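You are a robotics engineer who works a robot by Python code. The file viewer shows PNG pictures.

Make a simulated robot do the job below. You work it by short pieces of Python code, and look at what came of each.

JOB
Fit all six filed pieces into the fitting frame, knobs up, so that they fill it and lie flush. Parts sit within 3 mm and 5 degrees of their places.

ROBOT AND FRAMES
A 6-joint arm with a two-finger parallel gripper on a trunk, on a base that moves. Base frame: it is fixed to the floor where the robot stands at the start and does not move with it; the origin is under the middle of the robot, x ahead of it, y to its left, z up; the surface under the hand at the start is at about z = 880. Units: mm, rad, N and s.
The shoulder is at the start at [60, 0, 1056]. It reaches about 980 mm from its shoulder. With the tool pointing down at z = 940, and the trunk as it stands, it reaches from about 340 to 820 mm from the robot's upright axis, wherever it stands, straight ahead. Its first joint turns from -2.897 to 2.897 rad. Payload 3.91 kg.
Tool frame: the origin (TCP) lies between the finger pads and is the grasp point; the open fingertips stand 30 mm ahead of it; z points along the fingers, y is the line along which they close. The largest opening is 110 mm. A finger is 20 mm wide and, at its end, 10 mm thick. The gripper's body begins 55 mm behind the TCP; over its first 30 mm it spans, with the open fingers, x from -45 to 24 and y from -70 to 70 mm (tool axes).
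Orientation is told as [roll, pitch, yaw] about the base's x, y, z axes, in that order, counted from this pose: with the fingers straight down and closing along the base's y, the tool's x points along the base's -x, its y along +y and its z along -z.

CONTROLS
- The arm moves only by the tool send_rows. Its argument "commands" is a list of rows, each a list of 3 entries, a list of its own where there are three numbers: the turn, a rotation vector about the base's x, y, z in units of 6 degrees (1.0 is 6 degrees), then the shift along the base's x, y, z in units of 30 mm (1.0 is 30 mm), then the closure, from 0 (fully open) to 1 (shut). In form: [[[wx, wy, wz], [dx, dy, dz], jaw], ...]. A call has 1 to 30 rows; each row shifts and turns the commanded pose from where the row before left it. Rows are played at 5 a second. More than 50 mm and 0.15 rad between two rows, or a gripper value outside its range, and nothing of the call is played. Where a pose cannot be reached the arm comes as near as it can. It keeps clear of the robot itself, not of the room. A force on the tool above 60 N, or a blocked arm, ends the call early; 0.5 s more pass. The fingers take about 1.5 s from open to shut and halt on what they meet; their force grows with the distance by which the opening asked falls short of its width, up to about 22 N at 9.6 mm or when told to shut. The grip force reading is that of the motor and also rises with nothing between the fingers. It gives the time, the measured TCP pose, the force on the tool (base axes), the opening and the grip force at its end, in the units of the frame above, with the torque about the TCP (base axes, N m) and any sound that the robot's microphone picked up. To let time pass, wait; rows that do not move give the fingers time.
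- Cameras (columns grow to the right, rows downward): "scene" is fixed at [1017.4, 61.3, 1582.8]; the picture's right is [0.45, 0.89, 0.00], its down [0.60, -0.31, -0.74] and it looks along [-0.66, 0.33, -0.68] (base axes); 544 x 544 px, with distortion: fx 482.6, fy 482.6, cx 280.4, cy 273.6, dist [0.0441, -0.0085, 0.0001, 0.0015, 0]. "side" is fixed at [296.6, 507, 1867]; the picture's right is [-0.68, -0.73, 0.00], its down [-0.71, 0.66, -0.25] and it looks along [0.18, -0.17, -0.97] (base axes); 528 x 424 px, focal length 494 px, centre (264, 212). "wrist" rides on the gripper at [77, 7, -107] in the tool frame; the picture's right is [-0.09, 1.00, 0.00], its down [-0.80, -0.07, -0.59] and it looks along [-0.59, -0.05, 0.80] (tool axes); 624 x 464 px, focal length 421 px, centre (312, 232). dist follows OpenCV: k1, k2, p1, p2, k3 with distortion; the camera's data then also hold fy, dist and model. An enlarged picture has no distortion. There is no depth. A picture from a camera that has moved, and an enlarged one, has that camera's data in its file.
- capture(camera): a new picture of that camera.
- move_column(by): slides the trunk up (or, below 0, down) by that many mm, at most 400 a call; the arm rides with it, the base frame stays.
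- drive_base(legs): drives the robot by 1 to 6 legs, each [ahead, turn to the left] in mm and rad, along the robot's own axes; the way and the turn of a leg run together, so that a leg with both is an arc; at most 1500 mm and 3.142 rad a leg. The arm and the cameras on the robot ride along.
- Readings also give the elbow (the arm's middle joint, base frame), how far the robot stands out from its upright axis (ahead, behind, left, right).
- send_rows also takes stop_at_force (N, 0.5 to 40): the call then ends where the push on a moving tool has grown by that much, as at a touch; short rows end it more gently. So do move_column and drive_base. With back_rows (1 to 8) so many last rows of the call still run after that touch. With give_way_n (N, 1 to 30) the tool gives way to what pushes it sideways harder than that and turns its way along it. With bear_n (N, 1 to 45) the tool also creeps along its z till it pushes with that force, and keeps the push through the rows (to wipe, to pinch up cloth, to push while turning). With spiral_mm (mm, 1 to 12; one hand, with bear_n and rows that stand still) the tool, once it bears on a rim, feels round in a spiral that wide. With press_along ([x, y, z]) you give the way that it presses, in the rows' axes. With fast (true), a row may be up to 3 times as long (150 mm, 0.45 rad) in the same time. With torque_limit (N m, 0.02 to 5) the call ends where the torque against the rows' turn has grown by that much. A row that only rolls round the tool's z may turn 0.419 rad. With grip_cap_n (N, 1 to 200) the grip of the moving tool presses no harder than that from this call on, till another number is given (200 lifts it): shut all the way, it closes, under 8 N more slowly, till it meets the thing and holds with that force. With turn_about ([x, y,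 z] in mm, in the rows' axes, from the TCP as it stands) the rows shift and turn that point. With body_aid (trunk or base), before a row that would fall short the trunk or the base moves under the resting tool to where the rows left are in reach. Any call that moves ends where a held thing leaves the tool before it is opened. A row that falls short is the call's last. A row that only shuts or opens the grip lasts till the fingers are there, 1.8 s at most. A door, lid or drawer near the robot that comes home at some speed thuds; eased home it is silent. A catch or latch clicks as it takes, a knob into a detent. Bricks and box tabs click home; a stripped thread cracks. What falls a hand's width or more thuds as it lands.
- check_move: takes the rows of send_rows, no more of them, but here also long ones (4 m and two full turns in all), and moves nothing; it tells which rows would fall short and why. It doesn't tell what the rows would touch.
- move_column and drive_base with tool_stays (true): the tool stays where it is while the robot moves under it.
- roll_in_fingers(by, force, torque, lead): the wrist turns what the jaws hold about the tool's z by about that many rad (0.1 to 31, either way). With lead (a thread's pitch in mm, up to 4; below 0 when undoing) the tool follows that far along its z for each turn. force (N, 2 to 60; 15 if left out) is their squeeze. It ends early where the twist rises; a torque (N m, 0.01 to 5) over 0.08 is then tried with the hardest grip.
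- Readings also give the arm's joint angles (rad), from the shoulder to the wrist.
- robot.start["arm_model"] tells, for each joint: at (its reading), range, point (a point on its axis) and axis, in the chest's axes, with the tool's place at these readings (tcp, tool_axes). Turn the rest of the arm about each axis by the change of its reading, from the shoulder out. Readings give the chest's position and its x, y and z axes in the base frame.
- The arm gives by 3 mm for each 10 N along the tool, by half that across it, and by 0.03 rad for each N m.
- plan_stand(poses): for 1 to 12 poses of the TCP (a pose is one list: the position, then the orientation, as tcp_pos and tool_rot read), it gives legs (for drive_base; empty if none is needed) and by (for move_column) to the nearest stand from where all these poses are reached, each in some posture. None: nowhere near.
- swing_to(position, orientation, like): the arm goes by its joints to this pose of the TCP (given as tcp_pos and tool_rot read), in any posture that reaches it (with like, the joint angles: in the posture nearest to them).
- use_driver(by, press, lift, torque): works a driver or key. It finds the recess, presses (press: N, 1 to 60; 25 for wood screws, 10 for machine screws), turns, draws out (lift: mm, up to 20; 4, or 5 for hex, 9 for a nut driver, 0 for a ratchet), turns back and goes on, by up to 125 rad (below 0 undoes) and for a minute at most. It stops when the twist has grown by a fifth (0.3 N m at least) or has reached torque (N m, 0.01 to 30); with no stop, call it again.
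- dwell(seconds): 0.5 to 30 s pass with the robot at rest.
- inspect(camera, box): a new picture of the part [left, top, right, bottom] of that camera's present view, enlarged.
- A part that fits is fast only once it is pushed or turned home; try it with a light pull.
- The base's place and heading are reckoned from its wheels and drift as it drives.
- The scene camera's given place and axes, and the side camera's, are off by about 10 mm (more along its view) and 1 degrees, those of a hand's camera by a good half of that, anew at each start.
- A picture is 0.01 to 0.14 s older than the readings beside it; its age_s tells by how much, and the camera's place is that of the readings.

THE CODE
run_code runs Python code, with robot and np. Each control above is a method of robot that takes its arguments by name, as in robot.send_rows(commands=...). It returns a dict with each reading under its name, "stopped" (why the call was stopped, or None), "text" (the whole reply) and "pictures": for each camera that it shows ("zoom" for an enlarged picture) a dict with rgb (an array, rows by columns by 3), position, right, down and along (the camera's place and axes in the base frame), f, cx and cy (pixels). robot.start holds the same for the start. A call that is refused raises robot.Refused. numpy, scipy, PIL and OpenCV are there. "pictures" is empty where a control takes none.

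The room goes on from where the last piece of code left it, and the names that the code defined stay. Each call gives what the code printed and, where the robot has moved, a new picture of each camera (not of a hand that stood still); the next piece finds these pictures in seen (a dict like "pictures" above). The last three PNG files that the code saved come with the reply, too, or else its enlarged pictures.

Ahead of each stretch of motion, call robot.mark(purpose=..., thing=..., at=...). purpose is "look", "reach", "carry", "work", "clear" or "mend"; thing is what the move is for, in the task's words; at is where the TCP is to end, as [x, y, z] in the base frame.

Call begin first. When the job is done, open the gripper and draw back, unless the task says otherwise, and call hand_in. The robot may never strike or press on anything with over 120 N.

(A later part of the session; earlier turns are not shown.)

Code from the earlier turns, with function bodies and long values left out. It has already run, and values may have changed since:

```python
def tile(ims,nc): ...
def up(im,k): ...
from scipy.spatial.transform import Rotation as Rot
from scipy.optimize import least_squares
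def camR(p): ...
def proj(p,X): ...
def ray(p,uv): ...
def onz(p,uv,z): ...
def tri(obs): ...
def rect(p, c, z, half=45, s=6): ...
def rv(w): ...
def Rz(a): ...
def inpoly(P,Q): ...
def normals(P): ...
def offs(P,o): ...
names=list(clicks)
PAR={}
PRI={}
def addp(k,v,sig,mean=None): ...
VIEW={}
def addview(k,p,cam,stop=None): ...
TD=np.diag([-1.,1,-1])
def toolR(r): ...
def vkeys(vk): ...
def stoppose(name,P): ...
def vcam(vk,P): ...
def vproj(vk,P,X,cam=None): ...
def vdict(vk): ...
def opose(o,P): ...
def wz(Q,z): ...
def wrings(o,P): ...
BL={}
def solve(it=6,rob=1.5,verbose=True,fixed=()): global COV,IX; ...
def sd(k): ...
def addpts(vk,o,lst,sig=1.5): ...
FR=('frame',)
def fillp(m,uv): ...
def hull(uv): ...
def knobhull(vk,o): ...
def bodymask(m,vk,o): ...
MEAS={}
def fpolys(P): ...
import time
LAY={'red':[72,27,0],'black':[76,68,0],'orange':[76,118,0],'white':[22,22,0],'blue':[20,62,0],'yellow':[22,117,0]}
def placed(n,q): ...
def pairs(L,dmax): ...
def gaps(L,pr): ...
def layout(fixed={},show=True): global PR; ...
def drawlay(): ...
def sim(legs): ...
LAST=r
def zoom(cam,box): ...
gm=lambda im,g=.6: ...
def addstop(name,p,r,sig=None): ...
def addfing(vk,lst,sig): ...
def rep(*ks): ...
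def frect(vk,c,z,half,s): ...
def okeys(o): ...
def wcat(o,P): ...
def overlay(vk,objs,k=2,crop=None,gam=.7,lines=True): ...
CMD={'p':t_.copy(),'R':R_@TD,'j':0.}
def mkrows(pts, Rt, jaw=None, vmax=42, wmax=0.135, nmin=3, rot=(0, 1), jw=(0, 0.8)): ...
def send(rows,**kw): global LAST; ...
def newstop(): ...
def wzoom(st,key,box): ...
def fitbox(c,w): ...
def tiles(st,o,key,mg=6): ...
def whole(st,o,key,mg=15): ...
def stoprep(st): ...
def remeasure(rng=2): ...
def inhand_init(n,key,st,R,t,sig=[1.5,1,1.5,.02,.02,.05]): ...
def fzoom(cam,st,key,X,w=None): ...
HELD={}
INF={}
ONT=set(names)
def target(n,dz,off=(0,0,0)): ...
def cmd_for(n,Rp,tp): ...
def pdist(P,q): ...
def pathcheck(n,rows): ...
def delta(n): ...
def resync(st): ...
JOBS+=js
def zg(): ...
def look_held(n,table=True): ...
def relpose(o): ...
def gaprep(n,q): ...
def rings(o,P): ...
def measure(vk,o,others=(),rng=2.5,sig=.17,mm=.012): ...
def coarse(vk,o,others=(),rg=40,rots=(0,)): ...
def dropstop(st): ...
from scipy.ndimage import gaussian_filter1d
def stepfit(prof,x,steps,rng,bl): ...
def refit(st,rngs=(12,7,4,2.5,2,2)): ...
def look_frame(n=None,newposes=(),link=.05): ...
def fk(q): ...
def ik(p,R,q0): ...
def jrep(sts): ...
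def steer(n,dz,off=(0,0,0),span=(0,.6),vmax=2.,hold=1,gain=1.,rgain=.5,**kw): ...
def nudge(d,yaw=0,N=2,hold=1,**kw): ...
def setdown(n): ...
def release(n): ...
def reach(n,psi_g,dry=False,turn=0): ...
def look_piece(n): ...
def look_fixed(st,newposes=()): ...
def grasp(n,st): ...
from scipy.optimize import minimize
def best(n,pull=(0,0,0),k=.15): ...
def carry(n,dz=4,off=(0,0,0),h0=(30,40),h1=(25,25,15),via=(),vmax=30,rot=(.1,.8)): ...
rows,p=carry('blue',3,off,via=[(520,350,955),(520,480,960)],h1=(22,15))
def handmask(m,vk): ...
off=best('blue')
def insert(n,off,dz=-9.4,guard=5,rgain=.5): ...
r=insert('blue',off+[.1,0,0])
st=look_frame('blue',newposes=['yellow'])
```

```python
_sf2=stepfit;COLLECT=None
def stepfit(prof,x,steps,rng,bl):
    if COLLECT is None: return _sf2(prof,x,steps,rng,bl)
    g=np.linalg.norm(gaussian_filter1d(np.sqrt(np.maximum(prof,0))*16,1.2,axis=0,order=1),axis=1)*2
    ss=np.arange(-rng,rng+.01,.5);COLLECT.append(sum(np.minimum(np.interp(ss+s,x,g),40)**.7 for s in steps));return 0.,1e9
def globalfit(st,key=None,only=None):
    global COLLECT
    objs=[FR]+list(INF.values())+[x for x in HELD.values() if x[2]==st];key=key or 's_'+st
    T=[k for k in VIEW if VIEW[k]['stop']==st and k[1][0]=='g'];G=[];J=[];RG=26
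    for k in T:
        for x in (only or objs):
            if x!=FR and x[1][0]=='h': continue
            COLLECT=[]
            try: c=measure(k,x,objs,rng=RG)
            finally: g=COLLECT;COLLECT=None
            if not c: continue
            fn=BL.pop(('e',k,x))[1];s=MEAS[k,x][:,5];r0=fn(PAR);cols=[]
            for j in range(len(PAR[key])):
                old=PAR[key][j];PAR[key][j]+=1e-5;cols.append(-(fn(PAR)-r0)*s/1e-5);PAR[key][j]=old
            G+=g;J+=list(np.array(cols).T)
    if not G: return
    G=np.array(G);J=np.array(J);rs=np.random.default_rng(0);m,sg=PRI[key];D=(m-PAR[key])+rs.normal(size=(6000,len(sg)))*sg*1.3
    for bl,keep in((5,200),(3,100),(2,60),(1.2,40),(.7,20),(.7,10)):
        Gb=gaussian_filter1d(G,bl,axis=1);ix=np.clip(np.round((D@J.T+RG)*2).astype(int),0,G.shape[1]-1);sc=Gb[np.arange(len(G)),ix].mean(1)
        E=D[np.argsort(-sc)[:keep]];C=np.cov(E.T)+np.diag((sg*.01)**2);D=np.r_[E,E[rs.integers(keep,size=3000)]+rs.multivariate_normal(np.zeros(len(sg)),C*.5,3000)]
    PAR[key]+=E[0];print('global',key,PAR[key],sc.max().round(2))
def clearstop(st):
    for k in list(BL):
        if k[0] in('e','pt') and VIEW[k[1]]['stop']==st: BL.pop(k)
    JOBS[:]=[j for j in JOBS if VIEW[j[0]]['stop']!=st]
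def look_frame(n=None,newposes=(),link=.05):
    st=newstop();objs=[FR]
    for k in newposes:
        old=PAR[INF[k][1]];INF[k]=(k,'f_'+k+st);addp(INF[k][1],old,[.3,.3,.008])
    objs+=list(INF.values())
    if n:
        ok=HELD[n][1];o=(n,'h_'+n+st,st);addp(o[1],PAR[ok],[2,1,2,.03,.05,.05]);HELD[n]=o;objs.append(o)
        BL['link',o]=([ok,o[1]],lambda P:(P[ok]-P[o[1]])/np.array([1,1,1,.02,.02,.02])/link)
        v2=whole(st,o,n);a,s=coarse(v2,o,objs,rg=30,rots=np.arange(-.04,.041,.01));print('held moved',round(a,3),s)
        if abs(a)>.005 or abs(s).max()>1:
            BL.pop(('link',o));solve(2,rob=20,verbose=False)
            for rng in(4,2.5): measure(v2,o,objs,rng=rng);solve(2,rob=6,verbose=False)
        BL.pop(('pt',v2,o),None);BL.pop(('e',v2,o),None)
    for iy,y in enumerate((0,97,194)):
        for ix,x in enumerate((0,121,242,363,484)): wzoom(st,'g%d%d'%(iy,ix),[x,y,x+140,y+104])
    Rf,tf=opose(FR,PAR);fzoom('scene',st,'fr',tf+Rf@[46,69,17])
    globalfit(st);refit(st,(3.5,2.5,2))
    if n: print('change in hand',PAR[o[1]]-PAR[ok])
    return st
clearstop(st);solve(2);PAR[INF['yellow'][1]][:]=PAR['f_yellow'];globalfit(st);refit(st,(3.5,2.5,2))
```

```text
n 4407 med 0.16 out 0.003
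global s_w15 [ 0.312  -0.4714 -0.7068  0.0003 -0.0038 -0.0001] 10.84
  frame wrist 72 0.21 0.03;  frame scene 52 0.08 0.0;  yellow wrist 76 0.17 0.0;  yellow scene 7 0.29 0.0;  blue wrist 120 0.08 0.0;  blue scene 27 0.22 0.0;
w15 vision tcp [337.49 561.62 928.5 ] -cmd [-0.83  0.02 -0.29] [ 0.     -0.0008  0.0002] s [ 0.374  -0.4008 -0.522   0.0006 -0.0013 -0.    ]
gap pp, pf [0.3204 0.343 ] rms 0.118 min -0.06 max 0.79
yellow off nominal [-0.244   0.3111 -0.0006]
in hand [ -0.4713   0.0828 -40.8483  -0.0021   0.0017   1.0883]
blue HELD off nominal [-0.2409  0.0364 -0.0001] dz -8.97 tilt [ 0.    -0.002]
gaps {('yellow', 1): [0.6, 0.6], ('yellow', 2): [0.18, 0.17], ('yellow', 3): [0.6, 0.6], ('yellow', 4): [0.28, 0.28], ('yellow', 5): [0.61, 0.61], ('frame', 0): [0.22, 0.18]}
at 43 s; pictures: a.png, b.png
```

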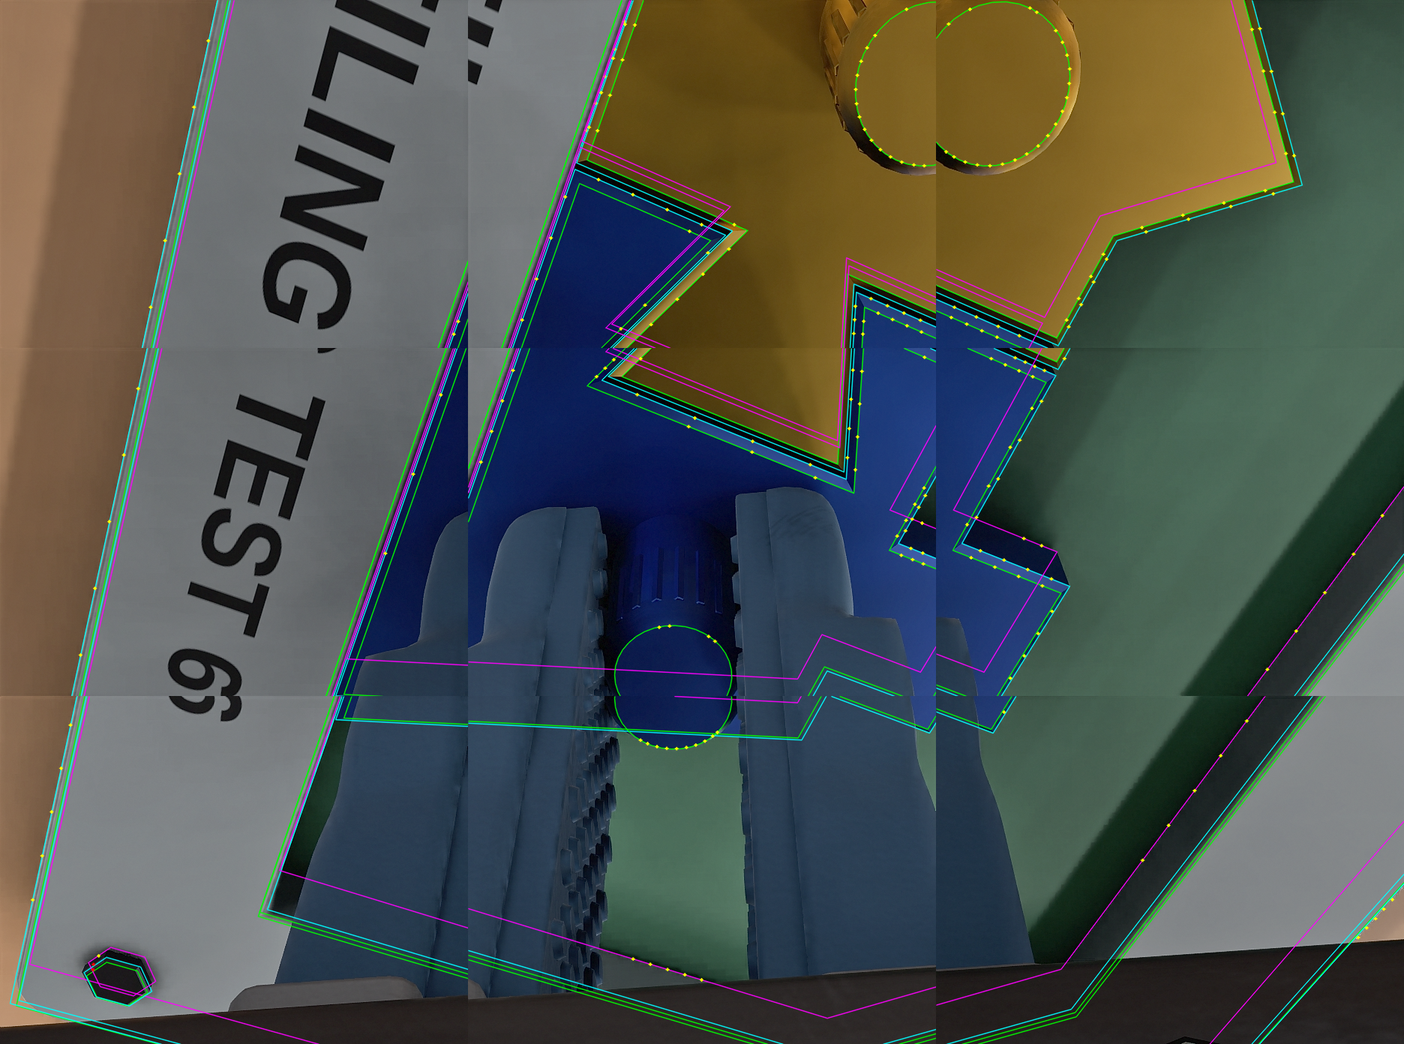

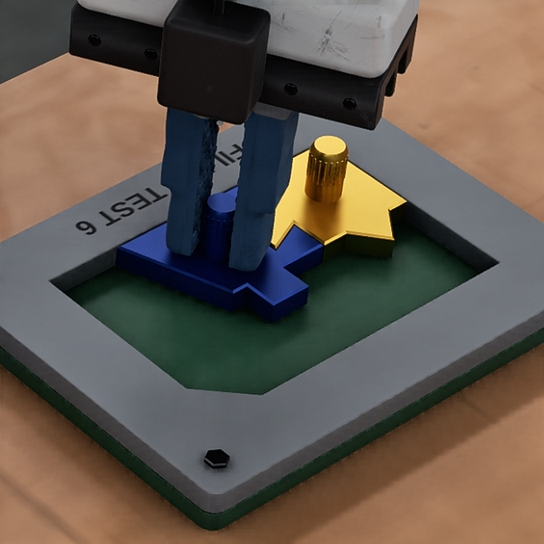

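```python
release('blue');r=reach('white',-1.7);st=look_piece('white');look_fixed(st,['yellow'])
```

```text
1 rows t 44.3 stopped None | tcp [337.8, 562.4, 930.2] [0.003, -0.003, -0.897] | cmd [338.32 561.61 928.8 ] [ 0.0033 -0.0021 -0.8973] | F [-0.5, -0.3, -0.3] [-0.02, 0.03, 0.01] w 28.1 0.1
finger clearance 6.1 every row is in reach 18
18 rows t 48.4 stopped None | tcp [596.1, 170.7, 980.6] [0.001, 0.002, -1.699] | cmd [596.93 170.29 981.31] [ 0.   0.  -1.7] | F [-0.3, 0.8, -0.3] [0.01, 0.02, 0.03] w 34.1 0.1
(0, array([ 0, -1]))
n 4952 med 0.16 out 0.002
[27, 18, 82, 63] rms [0.26, 0.2, 0.32, 0.28]
w16 vision tcp [596.21 170.54 981.69] -cmd [-0.72  0.25  0.38] [ 0.0028 -0.0009  0.0021] s [-0.0079 -0.0072  0.5555  0.      0.0002  0.0002]
t_white [596.9289 170.2908   3.2992] +- [0.2017 0.1905 0.0173]
g [879.689    9.2819   0.8223  21.9969   5.8325] +- [0.3945 0.0113 0.0012 0.0216 0.0038]
cam_wrist [ 2.8698  3.8145 -0.5496  0.0072 -0.0004 -0.0047] +- [0.1264 0.2392 0.3391 0.0004 0.0005 0.0005]
gap pp, pf [0.3236 0.3432] rms 0.118 min -0.05 max 0.79
scene frame 53 0.1; scene yellow 57 0.14; scene blue 56 0.13; side frame 35 0.27; side yellow 19 0.16; side blue 67 0.18; side frame 30 0.21; side yellow 68 0.23; side blue 69 0.14; 
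gap pp, pf [0.3235 0.3403] rms 0.118 min -0.05 max 0.79
yellow off nominal [-0.2195  0.3489 -0.0019]
blue off nominal [-0.2779 -0.0529  0.    ]
at 48 s; pictures: scene, wrist, side, a.png, b.png
```

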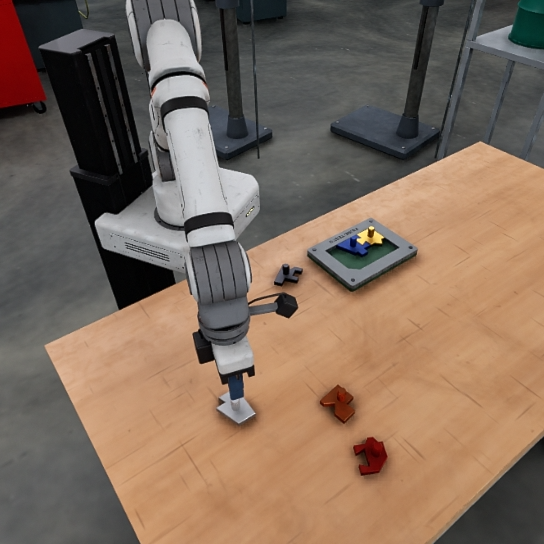

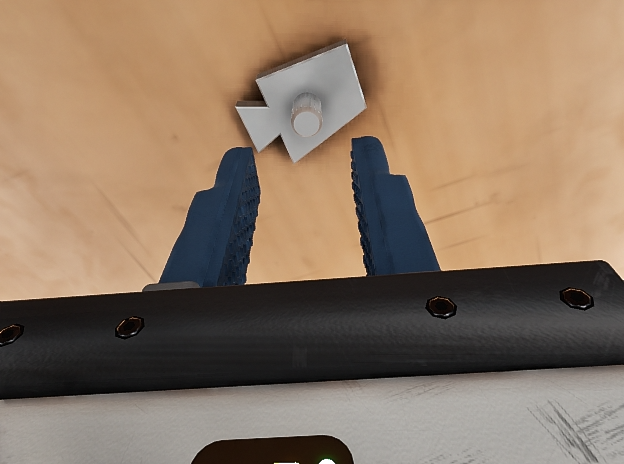

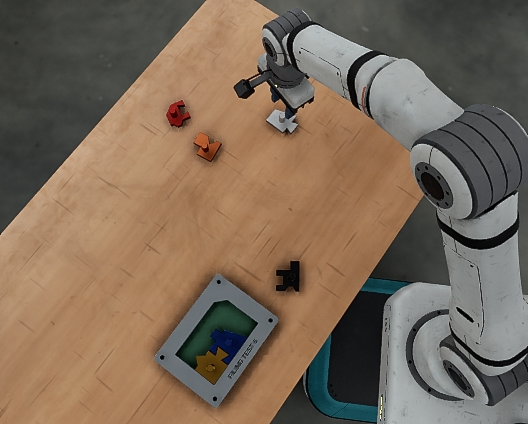

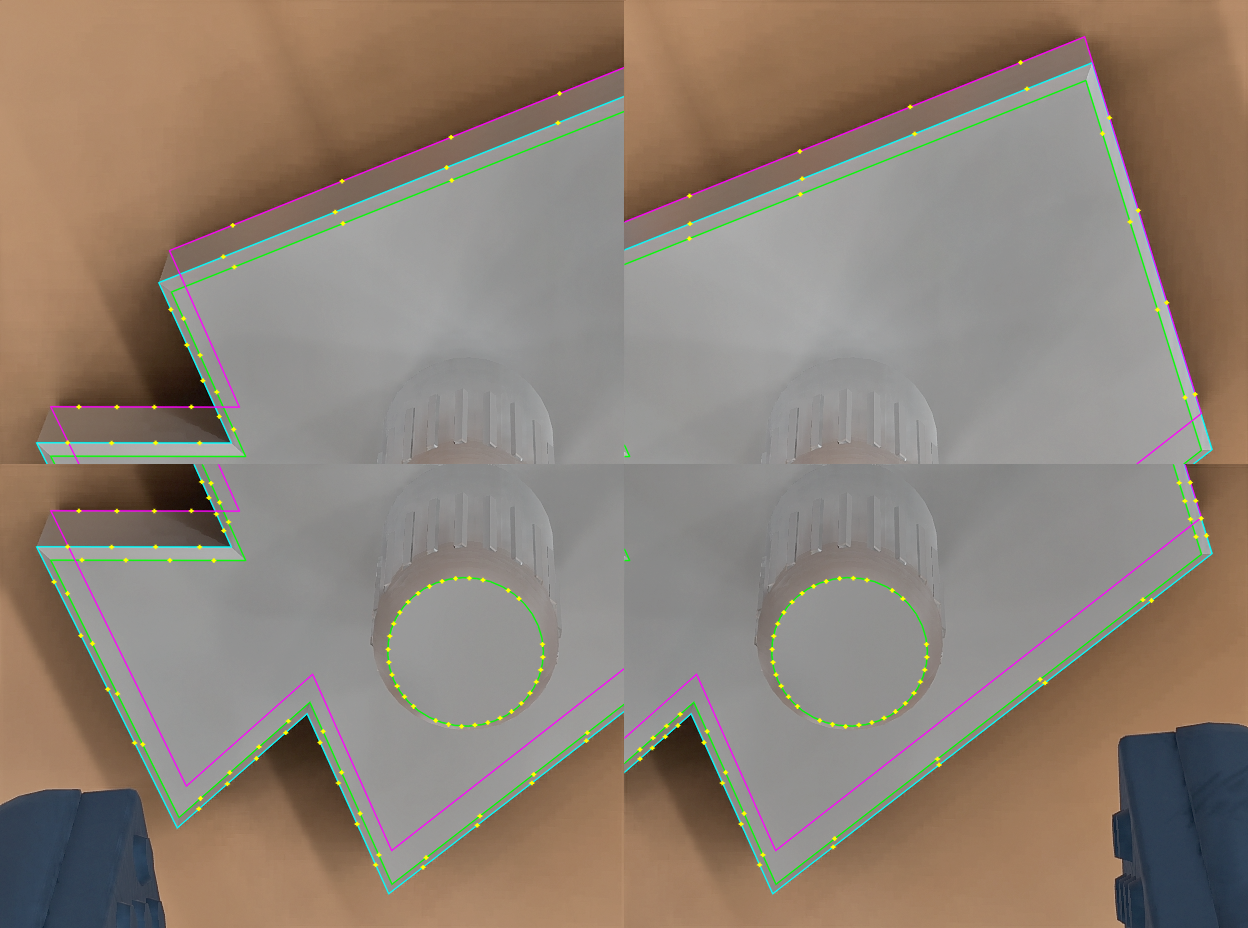

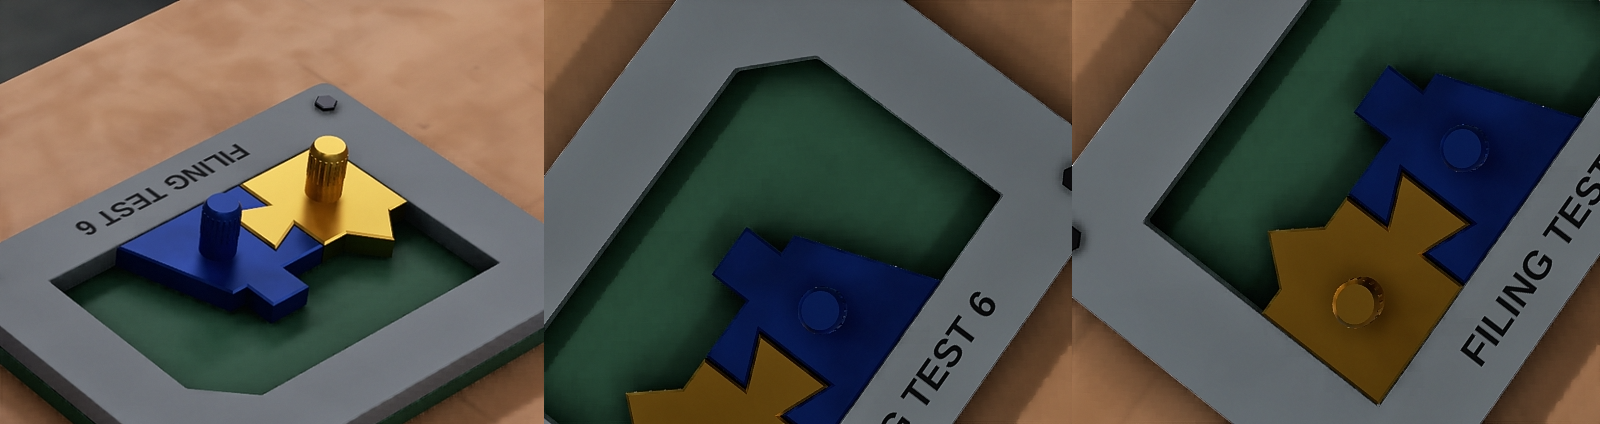

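```python
r=grasp('white',st);st=look_held('white')
from math import comb
def mkrows(pts,Rt,jaw=None,vmax=42,wmax=.14,nmin=3,rot=(0,1),jw=(0,.8)):
    C=np.array([CMD['p']]+[np.array(p,float) for p in pts]);u=np.linspace(0,1,400)[:,None]
    n=len(C)-1;B=sum(comb(n,i)*u**i*(1-u)**(n-i)*C[i] for i in range(n+1))
    s=np.r_[0,np.cumsum(np.linalg.norm(np.diff(B,axis=0),axis=1))];L=s[-1];s=s/L if L>1e-9 else u[:,0]
    w=Rot.from_matrix(Rt@CMD['R'].T).as_rotvec();jaw=CMD['j'] if jaw is None else jaw
    az=lambda p:np.arctan2(p[1]-276,p[0]-35);q6=LAST['joint angles'][6]+az(C[-1])-az(C[0])-w[2]
    if abs(q6)>2.9: w=w*(1-2*np.pi/np.linalg.norm(w))
    def ease(t,a=.3):
        t=np.clip(t,0,1);v=1/(1-a);return np.where(t<a,v*t*t/2/a,np.where(t>1-a,1-v*(1-t)**2/2/a,v*(t-a/2)))
    for N in range(nmin,61):
        t=np.arange(N+1)/N;e=ease(t);P=np.c_[[np.interp(e,s,B[:,i]) for i in range(3)]].T;a=ease((t-rot[0])/(rot[1]-rot[0]),.1)
        if np.linalg.norm(np.diff(P,axis=0),axis=1).max()<=vmax and np.diff(a).max()*np.linalg.norm(w)<=wmax: break
    J=CMD['j']+(jaw-CMD['j'])*np.clip((t-jw[0])/(jw[1]-jw[0]),0,1)
    return [[list(w*(a[i+1]-a[i])/np.radians(6)),list((P[i+1]-P[i])/30),float(J[i+1])] for i in range(N)]
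rows,p=carry('white',3,(3,.5,0),via=[(510,440,958)],h0=(30,40),h1=(25,22,15),rot=(.04,.89))
print(np.c_[(CMD['p']+np.cumsum([np.array(b)*30 for a,b,c in rows],0)).round(),np.cumsum([a[2]*6 for a,b,c in rows]).round()].tolist())
gaprep('white',LAY['white']+[3,.5,0])
```

```text
shift [  0.4372  -0.1458 -59.8501]
8 rows t 51.0 stopped None | tcp [596.0, 171.4, 922.4] [0.001, 0.002, -1.697] | cmd [597.37 170.14 921.46] [ 0.   0.  -1.7] | F [-0.8, -0.4, -0.5] [-0.04, 0.01, -0.01] w 13.3 21.1
(np.float64(6.938893903907228e-18), array([-5,  3]))
n 5547 med 0.16 out 0.002
[24, 20, 48, 32, 12] rms [0.29, 0.38, 0.37, 0.35, 0.1]
w17 vision tcp [596.25 171.05 921.38] -cmd [-1.12  0.91 -0.08] [ 0.0033 -0.0023  0.002 ] s [ 0.1104  0.132  -0.3754  0.      0.      0.    ]
h_whitew17 [  0.8452   0.1115 -41.6362  -0.0007  -0.0031  -1.2835] +- [0.1218 0.098  0.3732 0.0009 0.0007 0.0156]
g [879.6837   9.2814   0.8224  21.9983   5.8323] +- [0.3817 0.0107 0.0012 0.0194 0.0036]
cam_wrist [ 2.8888  3.7716 -0.5642  0.0073 -0.0003 -0.0048] +- [0.1207 0.2326 0.3238 0.0004 0.0005 0.0005]
piece [596.3462 170.334  879.7447] [-0.0001  0.0012 -2.9816] was [596.8801 170.277    3.3011]
least clearance to knobs 11.4
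30 rows; top 961.0 every row is in reach
[[597.0, 170.0, 923.0, 0.0], [597.0, 170.0, 926.0, 1.0], [597.0, 172.0, 932.0, 5.0], [595.0, 177.0, 938.0, 12.0], [591.0, 186.0, 943.0, 20.0], [586.0, 198.0, 946.0, 28.0], [579.0, 212.0, 949.0, 36.0], [572.0, 229.0, 951.0, 44.0], [562.0, 247.0, 953.0, 52.0], [552.0, 266.0, 955.0, 60.0], [541.0, 285.0, 956.0, 68.0], [530.0, 304.0, 957.0, 75.0], [519.0, 323.0, 958.0, 83.0], [507.0, 341.0, 959.0, 91.0], [495.0, 360.0, 959.0, 99.0], [482.0, 378.0, 960.0, 107.0], [469.0, 395.0, 960.0, 115.0], [456.0, 413.0, 961.0, 123.0], [443.0, 430.0, 961.0, 131.0], [429.0, 447.0, 961.0, 139.0], [414.0, 464.0, 961.0, 147.0], [400.0, 479.0, 961.0, 155.0], [387.0, 492.0, 961.0, 163.0], [376.0, 503.0, 960.0, 170.0], [366.0, 512.0, 959.0, 177.0], [358.0, 519.0, 957.0, 181.0], [352.0, 523.0, 952.0, 182.0], [351.0, 523.0, 946.0, 182.0], [351.0, 523.0, 942.0, 182.0], [351.0, 523.0, 941.0, 182.0]]
gaps {('blue', 1): [0.74, 1.07], ('frame', 0): [3.24, 3.41], ('frame', 7): [0.74, 1.0]}
at 51 s; pictures: scene, wrist, side, a.png
```

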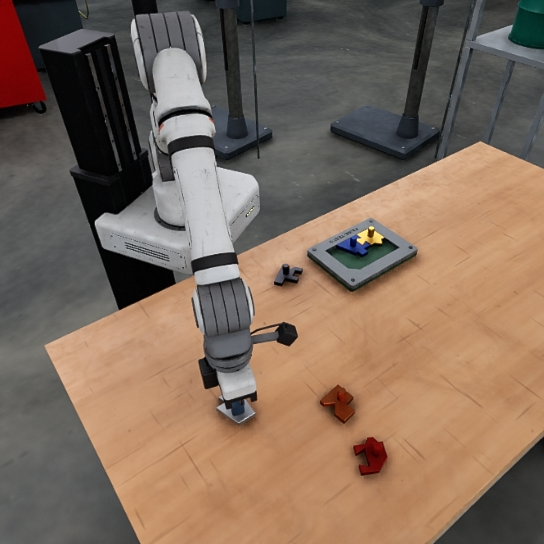

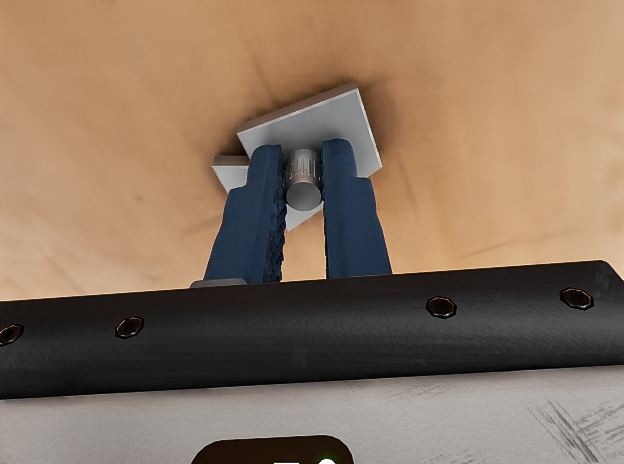

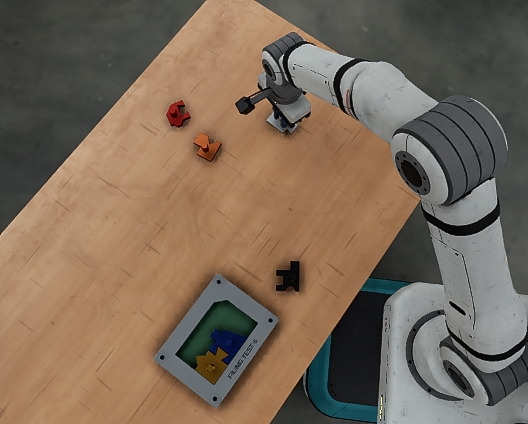

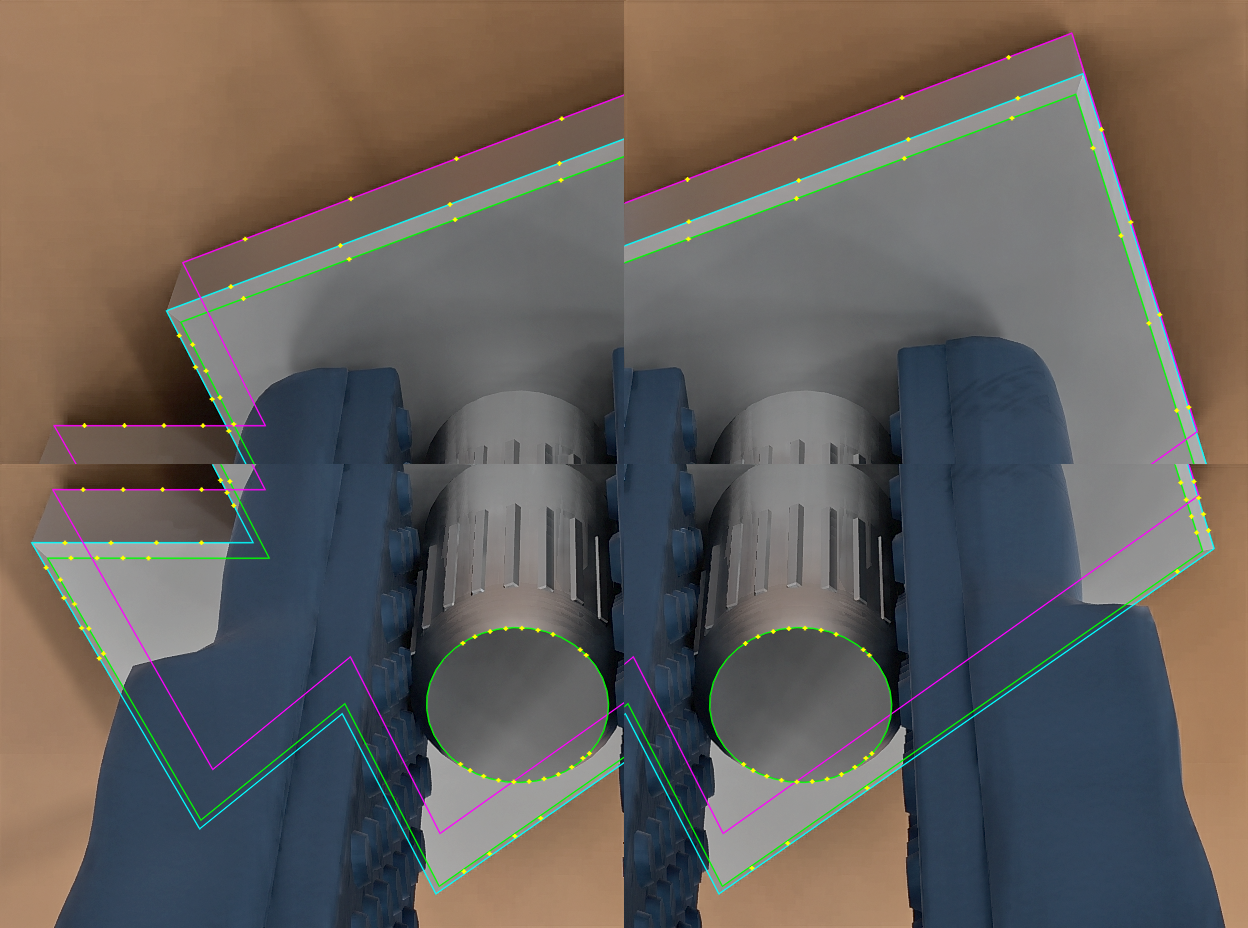

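```python
GOOD={'yellow','blue','white','frame'}
def layout(fixed={},show=True):
    global PR
    PR=pairs(LAY,3);isf=np.array([p[3]=='frame' for p in PR]);wt=np.array([1 if(p[0] in GOOD and p[3] in GOOD) else .15 for p in PR])
    def f(x): return (gaps({n:x[3*i:3*i+3] for i,n in enumerate(names)},PR)-np.where(isf,x[-1],x[-2]))*wt
    s=least_squares(f,np.r_[np.ravel([LAY[n] for n in names]),.3,.3]);LAY.update({n:s.x[3*i:3*i+3].copy() for i,n in enumerate(names)})
    g=gaps(LAY,PR)[wt==1]
    if show: print('gap pp, pf',s.x[-2:],'well-seen: rms',s.fun[wt==1].std().round(3),'min',g.min().round(2),'max',g.max().round(2))
layout();rows,p=carry('white',3,(3,.5,0),via=[(510,440,958)],h0=(30,40),h1=(25,22,15),rot=(.04,.895))
assert len(rows)<=30
robot.mark(purpose='carry',thing='white filed piece',at=[float(x) for x in p-[3,1,12]])
r=send(rows)
if not r['stopped']:
    t0=time.time();st=look_frame('white');jrep([st]);off=best('white');print(time.time()-t0)
```

```text
gap pp, pf [0.3338 0.3289] well-seen: rms 0.006 min 0.32 max 0.35
least clearance to knobs 11.3
30 rows; top 961.0 every row is in reach
30 rows t 57.2 stopped None | tcp [351.3, 525.3, 940.8] [0.002, 0.001, 1.476] | cmd [351.15 523.33 941.23] [0.0007 0.0031 1.4782] | F [0.6, -0.7, -1.8] [-0.04, -0.04, 0.03] w 13.3 22.3
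held moved 0.0 [0 0]
global s_w18 [ 0.5072  0.0106 -0.2374 -0.0011  0.      0.0004] 11.22
  frame wrist 69 0.41 0.07;  frame scene 45 0.11 0.0;  yellow scene 11 0.06 0.0;  blue wrist 13 0.12 0.0;  blue scene 13 0.27 0.08;  white wrist 113 0.22 0.02;  white scene 27 0.28 0.0;
w18 vision tcp [351.45 525.08 940.68] -cmd [ 0.29  1.75 -0.55] [0.0006 0.0025 0.0004] s [ 0.3906  0.0988 -0.2295 -0.0008 -0.0001  0.0001]
gap pp, pf [0.3338 0.3376] well-seen: rms 0.004 min 0.33 max 0.34
yellow off nominal [-0.2083  0.4389 -0.0008]
blue off nominal [-0.1967  0.0886 -0.0006]
in hand [  0.7539   0.0921 -41.5728  -0.0007  -0.0031  -1.2842]
white HELD off nominal [3.5206 2.1579 0.0001] dz 2.47 tilt [0.0011 0.0024]
gaps {('blue', 1): [-0.38, -0.4], ('frame', 0): [3.86, 3.85], ('frame', 7): [2.49, 2.5]}
change in hand [-0.0627  0.0146  0.0245  0.0001  0.0002 -0.0004]
w18 cmd [ 0.0279  0.3061  2.2175 -0.0031  0.6207 -0.812 ] vis-cmd (mrad) [-2.   4.1 -4.5  3.5  2.  -1.3] read-cmd [-3.9  0.9 -4.5  3.1  2.3  0. ]
best offset [ 0.1298  0.0843 -0.0001] min gap 0.41
24.78418278694153
at 57 s; pictures: scene, wrist, side, a.png, b.png
```

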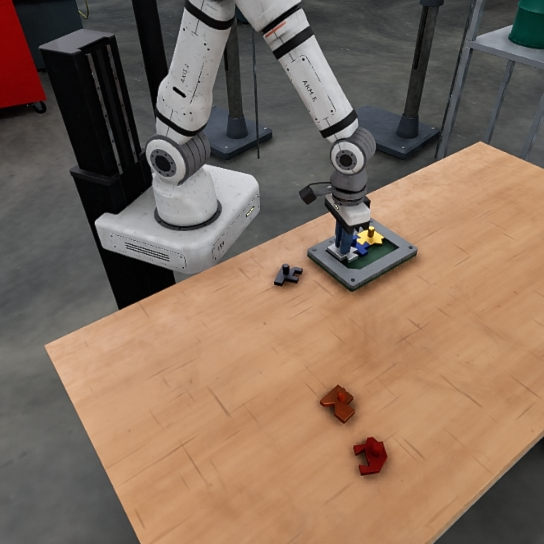

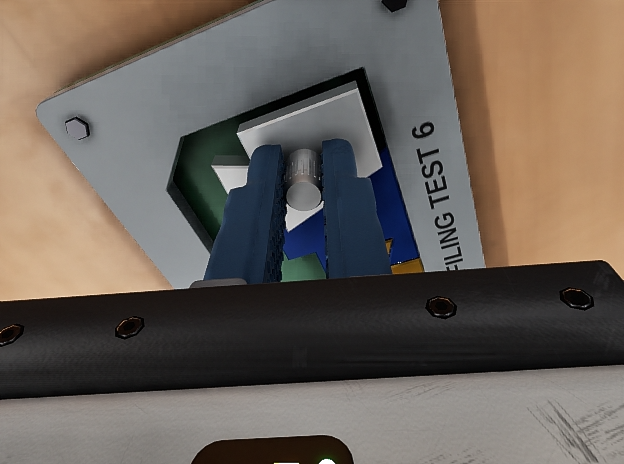

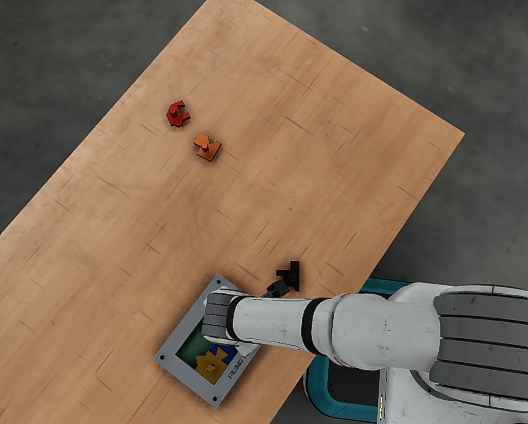

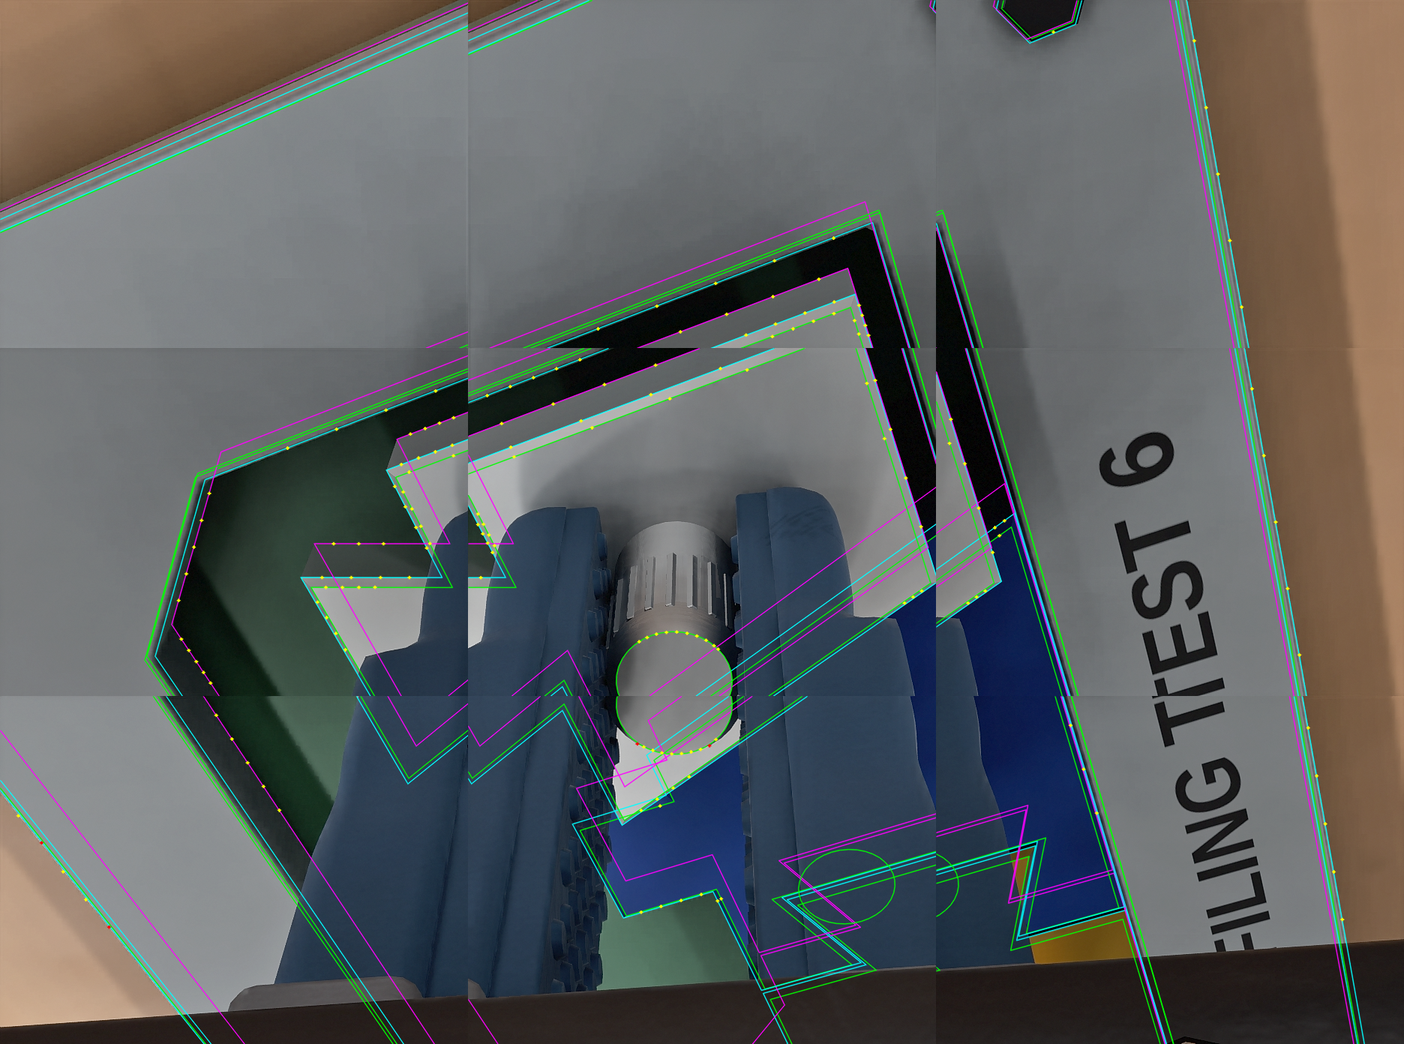

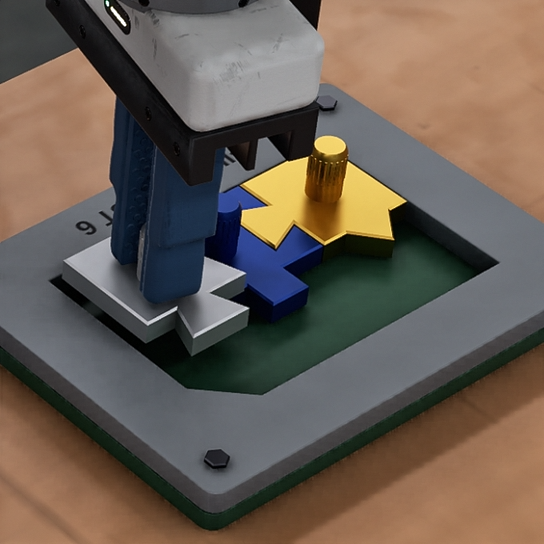

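```python
def follow(n,wps,guard=5,hold=1):
    # waypoints (dx,dy off nominal, dz over the rim, rows)
    q,dz,_=relpose(HELD[n]);c=np.r_[(q-LAY[n])[:2],dz];Rf,_=opose(FR,PAR);rows=[]
    for *w,N in wps:
        d=Rf@(np.array(w,float)-c);c=np.array(w,float);rows+=[[[0,0,0],d/N/30,1.]]*N
    return send(rows+[[[0,0,0],[0,0,0],1.]]*hold,stop_at_force=guard)
r=follow('white',[(3.4,.85,1.4,2),(3.2,.8,-2,3),(.2,.2,-8.2,4)]);st=look_frame('white')
```

```text
10 rows t 59.5 stopped None | tcp [349.4, 522.2, 932.2] [0.002, 0.001, 1.476] | cmd [348.24 520.81 930.56] [0.0007 0.0031 1.4782] | F [-0.2, 0.5, -2.0] [0.01, 0.03, 0.0] w 13.3 22.6
held moved 0.0 [0 0]
global s_w19 [-0.1258  0.6142 -0.6436 -0.0002 -0.0019  0.0005] 11.77
  frame wrist 77 0.29 0.01;  frame scene 42 0.11 0.0;  yellow scene 10 0.25 0.0;  blue wrist 27 0.23 0.11;  blue scene 13 0.3 0.0;  white wrist 105 0.22 0.02;  white scene 23 0.17 0.0;
w19 vision tcp [348.48 522.01 930.71] -cmd [0.24 1.21 0.14] [0.0013 0.0002 0.    ] s [-0.0759  0.5212 -0.5734 -0.0004 -0.0012  0.0007]
gap pp, pf [0.3337 0.3339] well-seen: rms 0.004 min 0.33 max 0.34
yellow off nominal [-0.2124  0.4356 -0.0009]
blue off nominal [-0.2035  0.0752  0.0001]
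in hand [  0.8012   0.0635 -41.6056  -0.0008  -0.003   -1.2851]
white HELD off nominal [ 0.1563 -0.2265 -0.    ] dz -7.57 tilt [ 0.0012 -0.0001]
gaps {('blue', 1): [0.73, 0.75], ('frame', 0): [0.49, 0.49], ('frame', 7): [0.1, 0.11]}
change in hand [ 0.0016 -0.0102 -0.0062  0.0001  0.0001  0.0001]
at 60 s; pictures: scene, wrist, side, a.png, b.png
```

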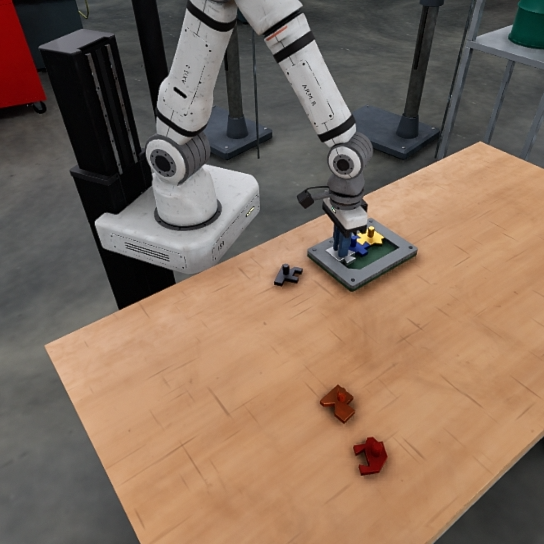

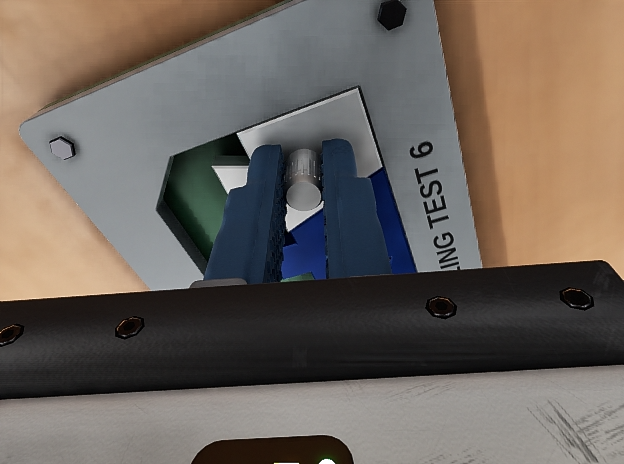

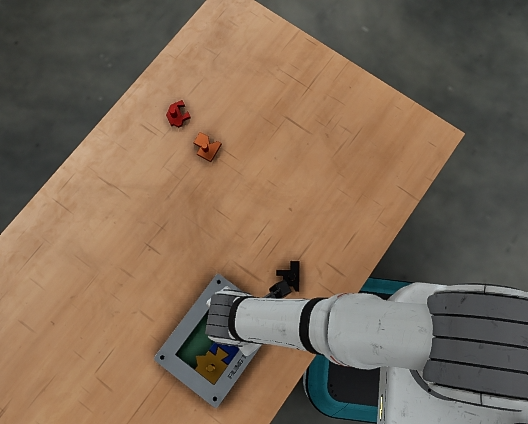

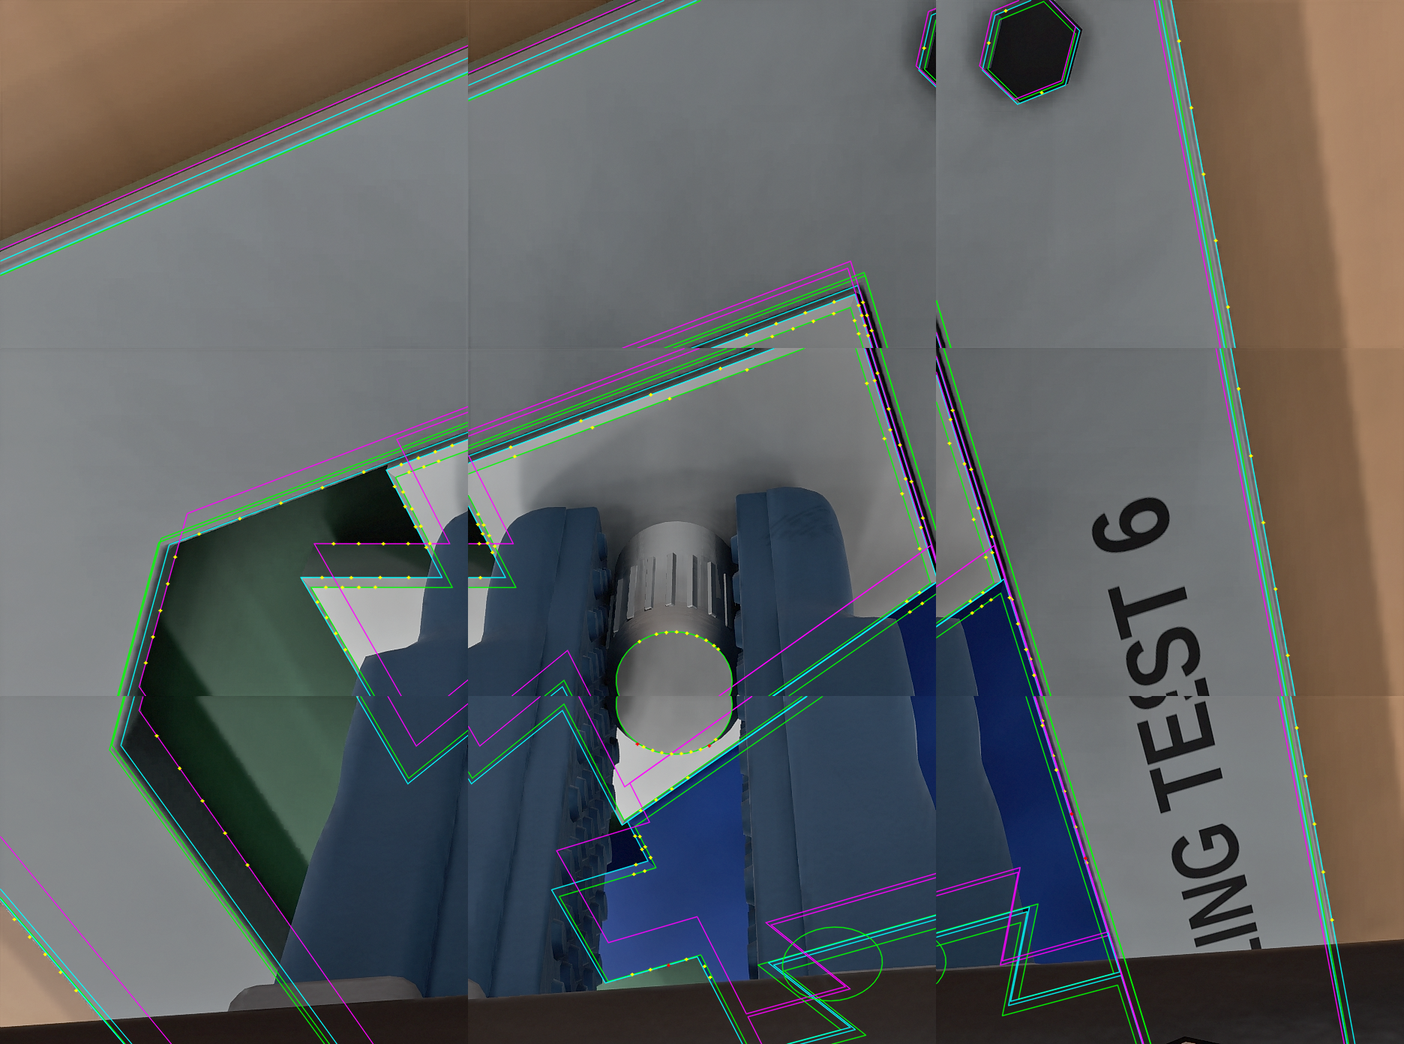

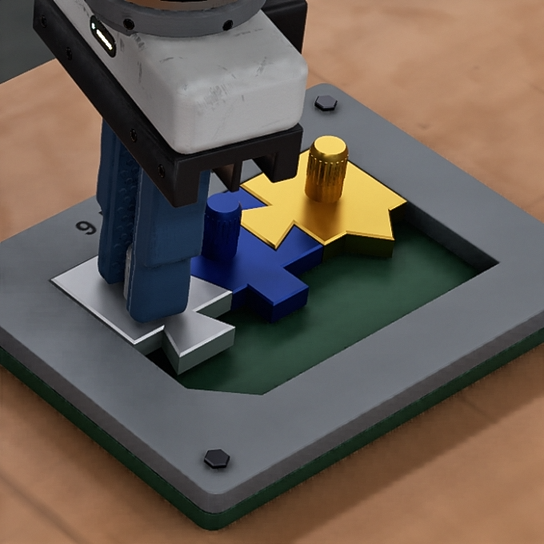

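```python
r=follow('white',[(-.05,0,-9.15,2)])
if not r['stopped']:
    release('white');r=reach('red',1.47);GOOD.add('red');st=look_piece('red');look_fixed(st,['blue','yellow'])
```

```text
3 rows t 60.3 stopped None | tcp [348.4, 522.2, 930.1] [0.002, 0.001, 1.476] | cmd [348.   520.99 928.98] [0.0007 0.0031 1.4782] | F [0.3, 0.1, -2.7] [-0.01, 0.02, -0.03] w 13.3 22.1
1 rows t 61.3 stopped None | tcp [348.5, 522.3, 929.9] [0.002, 0.001, 1.476] | cmd [348.   520.99 928.98] [0.0007 0.0031 1.4782] | F [0.8, -0.1, 0.0] [-0.01, 0.02, 0.02] w 28.5 0.0
finger clearance 5.8 every row is in reach 17
17 rows t 65.2 stopped None | tcp [764.4, 331.3, 982.1] [0.001, 0.0, 1.471] | cmd [763.31 329.37 981.29] [0.   0.   1.47] | F [-0.8, 0.3, 0.4] [0.0, 0.03, 0.01] w 34.2 0.2
(0, array([4, 0]))
n 6457 med 0.17 out 0.003
[64, 58, 88, 96] rms [0.19, 0.15, 0.32, 0.27]
w20 vision tcp [764.23 331.   981.05] -cmd [ 0.92  1.63 -0.24] [-0.0023  0.      0.0009] s [ 0.4281  0.0319 -0.3226 -0.0005 -0.0007 -0.    ]
t_red [763.3023 329.2766   1.2482] +- [0.1613 0.1629 0.0153]
g [879.7482   9.278    0.8223  21.9906   5.8296] +- [0.3671 0.0099 0.0011 0.0187 0.0034]
cam_wrist [ 2.844   3.7882 -0.4927  0.0072 -0.0002 -0.0046] +- [0.1078 0.2229 0.308  0.0004 0.0004 0.0005]
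gap pp, pf [0.3307 0.3368] well-seen: rms 0.013 min 0.29 max 0.37
scene frame 22 0.13; scene yellow 30 0.12; scene white 4 0.98; side frame 35 0.22; side yellow 19 0.18; side blue 59 0.1; side white 63 0.13; side frame 30 0.17; side yellow 68 0.22; side blue 65 0.11; side white 46 0.13; 
gap pp, pf [0.3306 0.3342] well-seen: rms 0.013 min 0.29 max 0.37
yellow off nominal [-0.2333  0.439  -0.0004]
blue off nominal [-0.2123  0.0661 -0.0004]
white off nominal [ 0.4104 -0.1584 -0.0008]
at 65 s; pictures: scene, wrist, side, a.png, b.png
```

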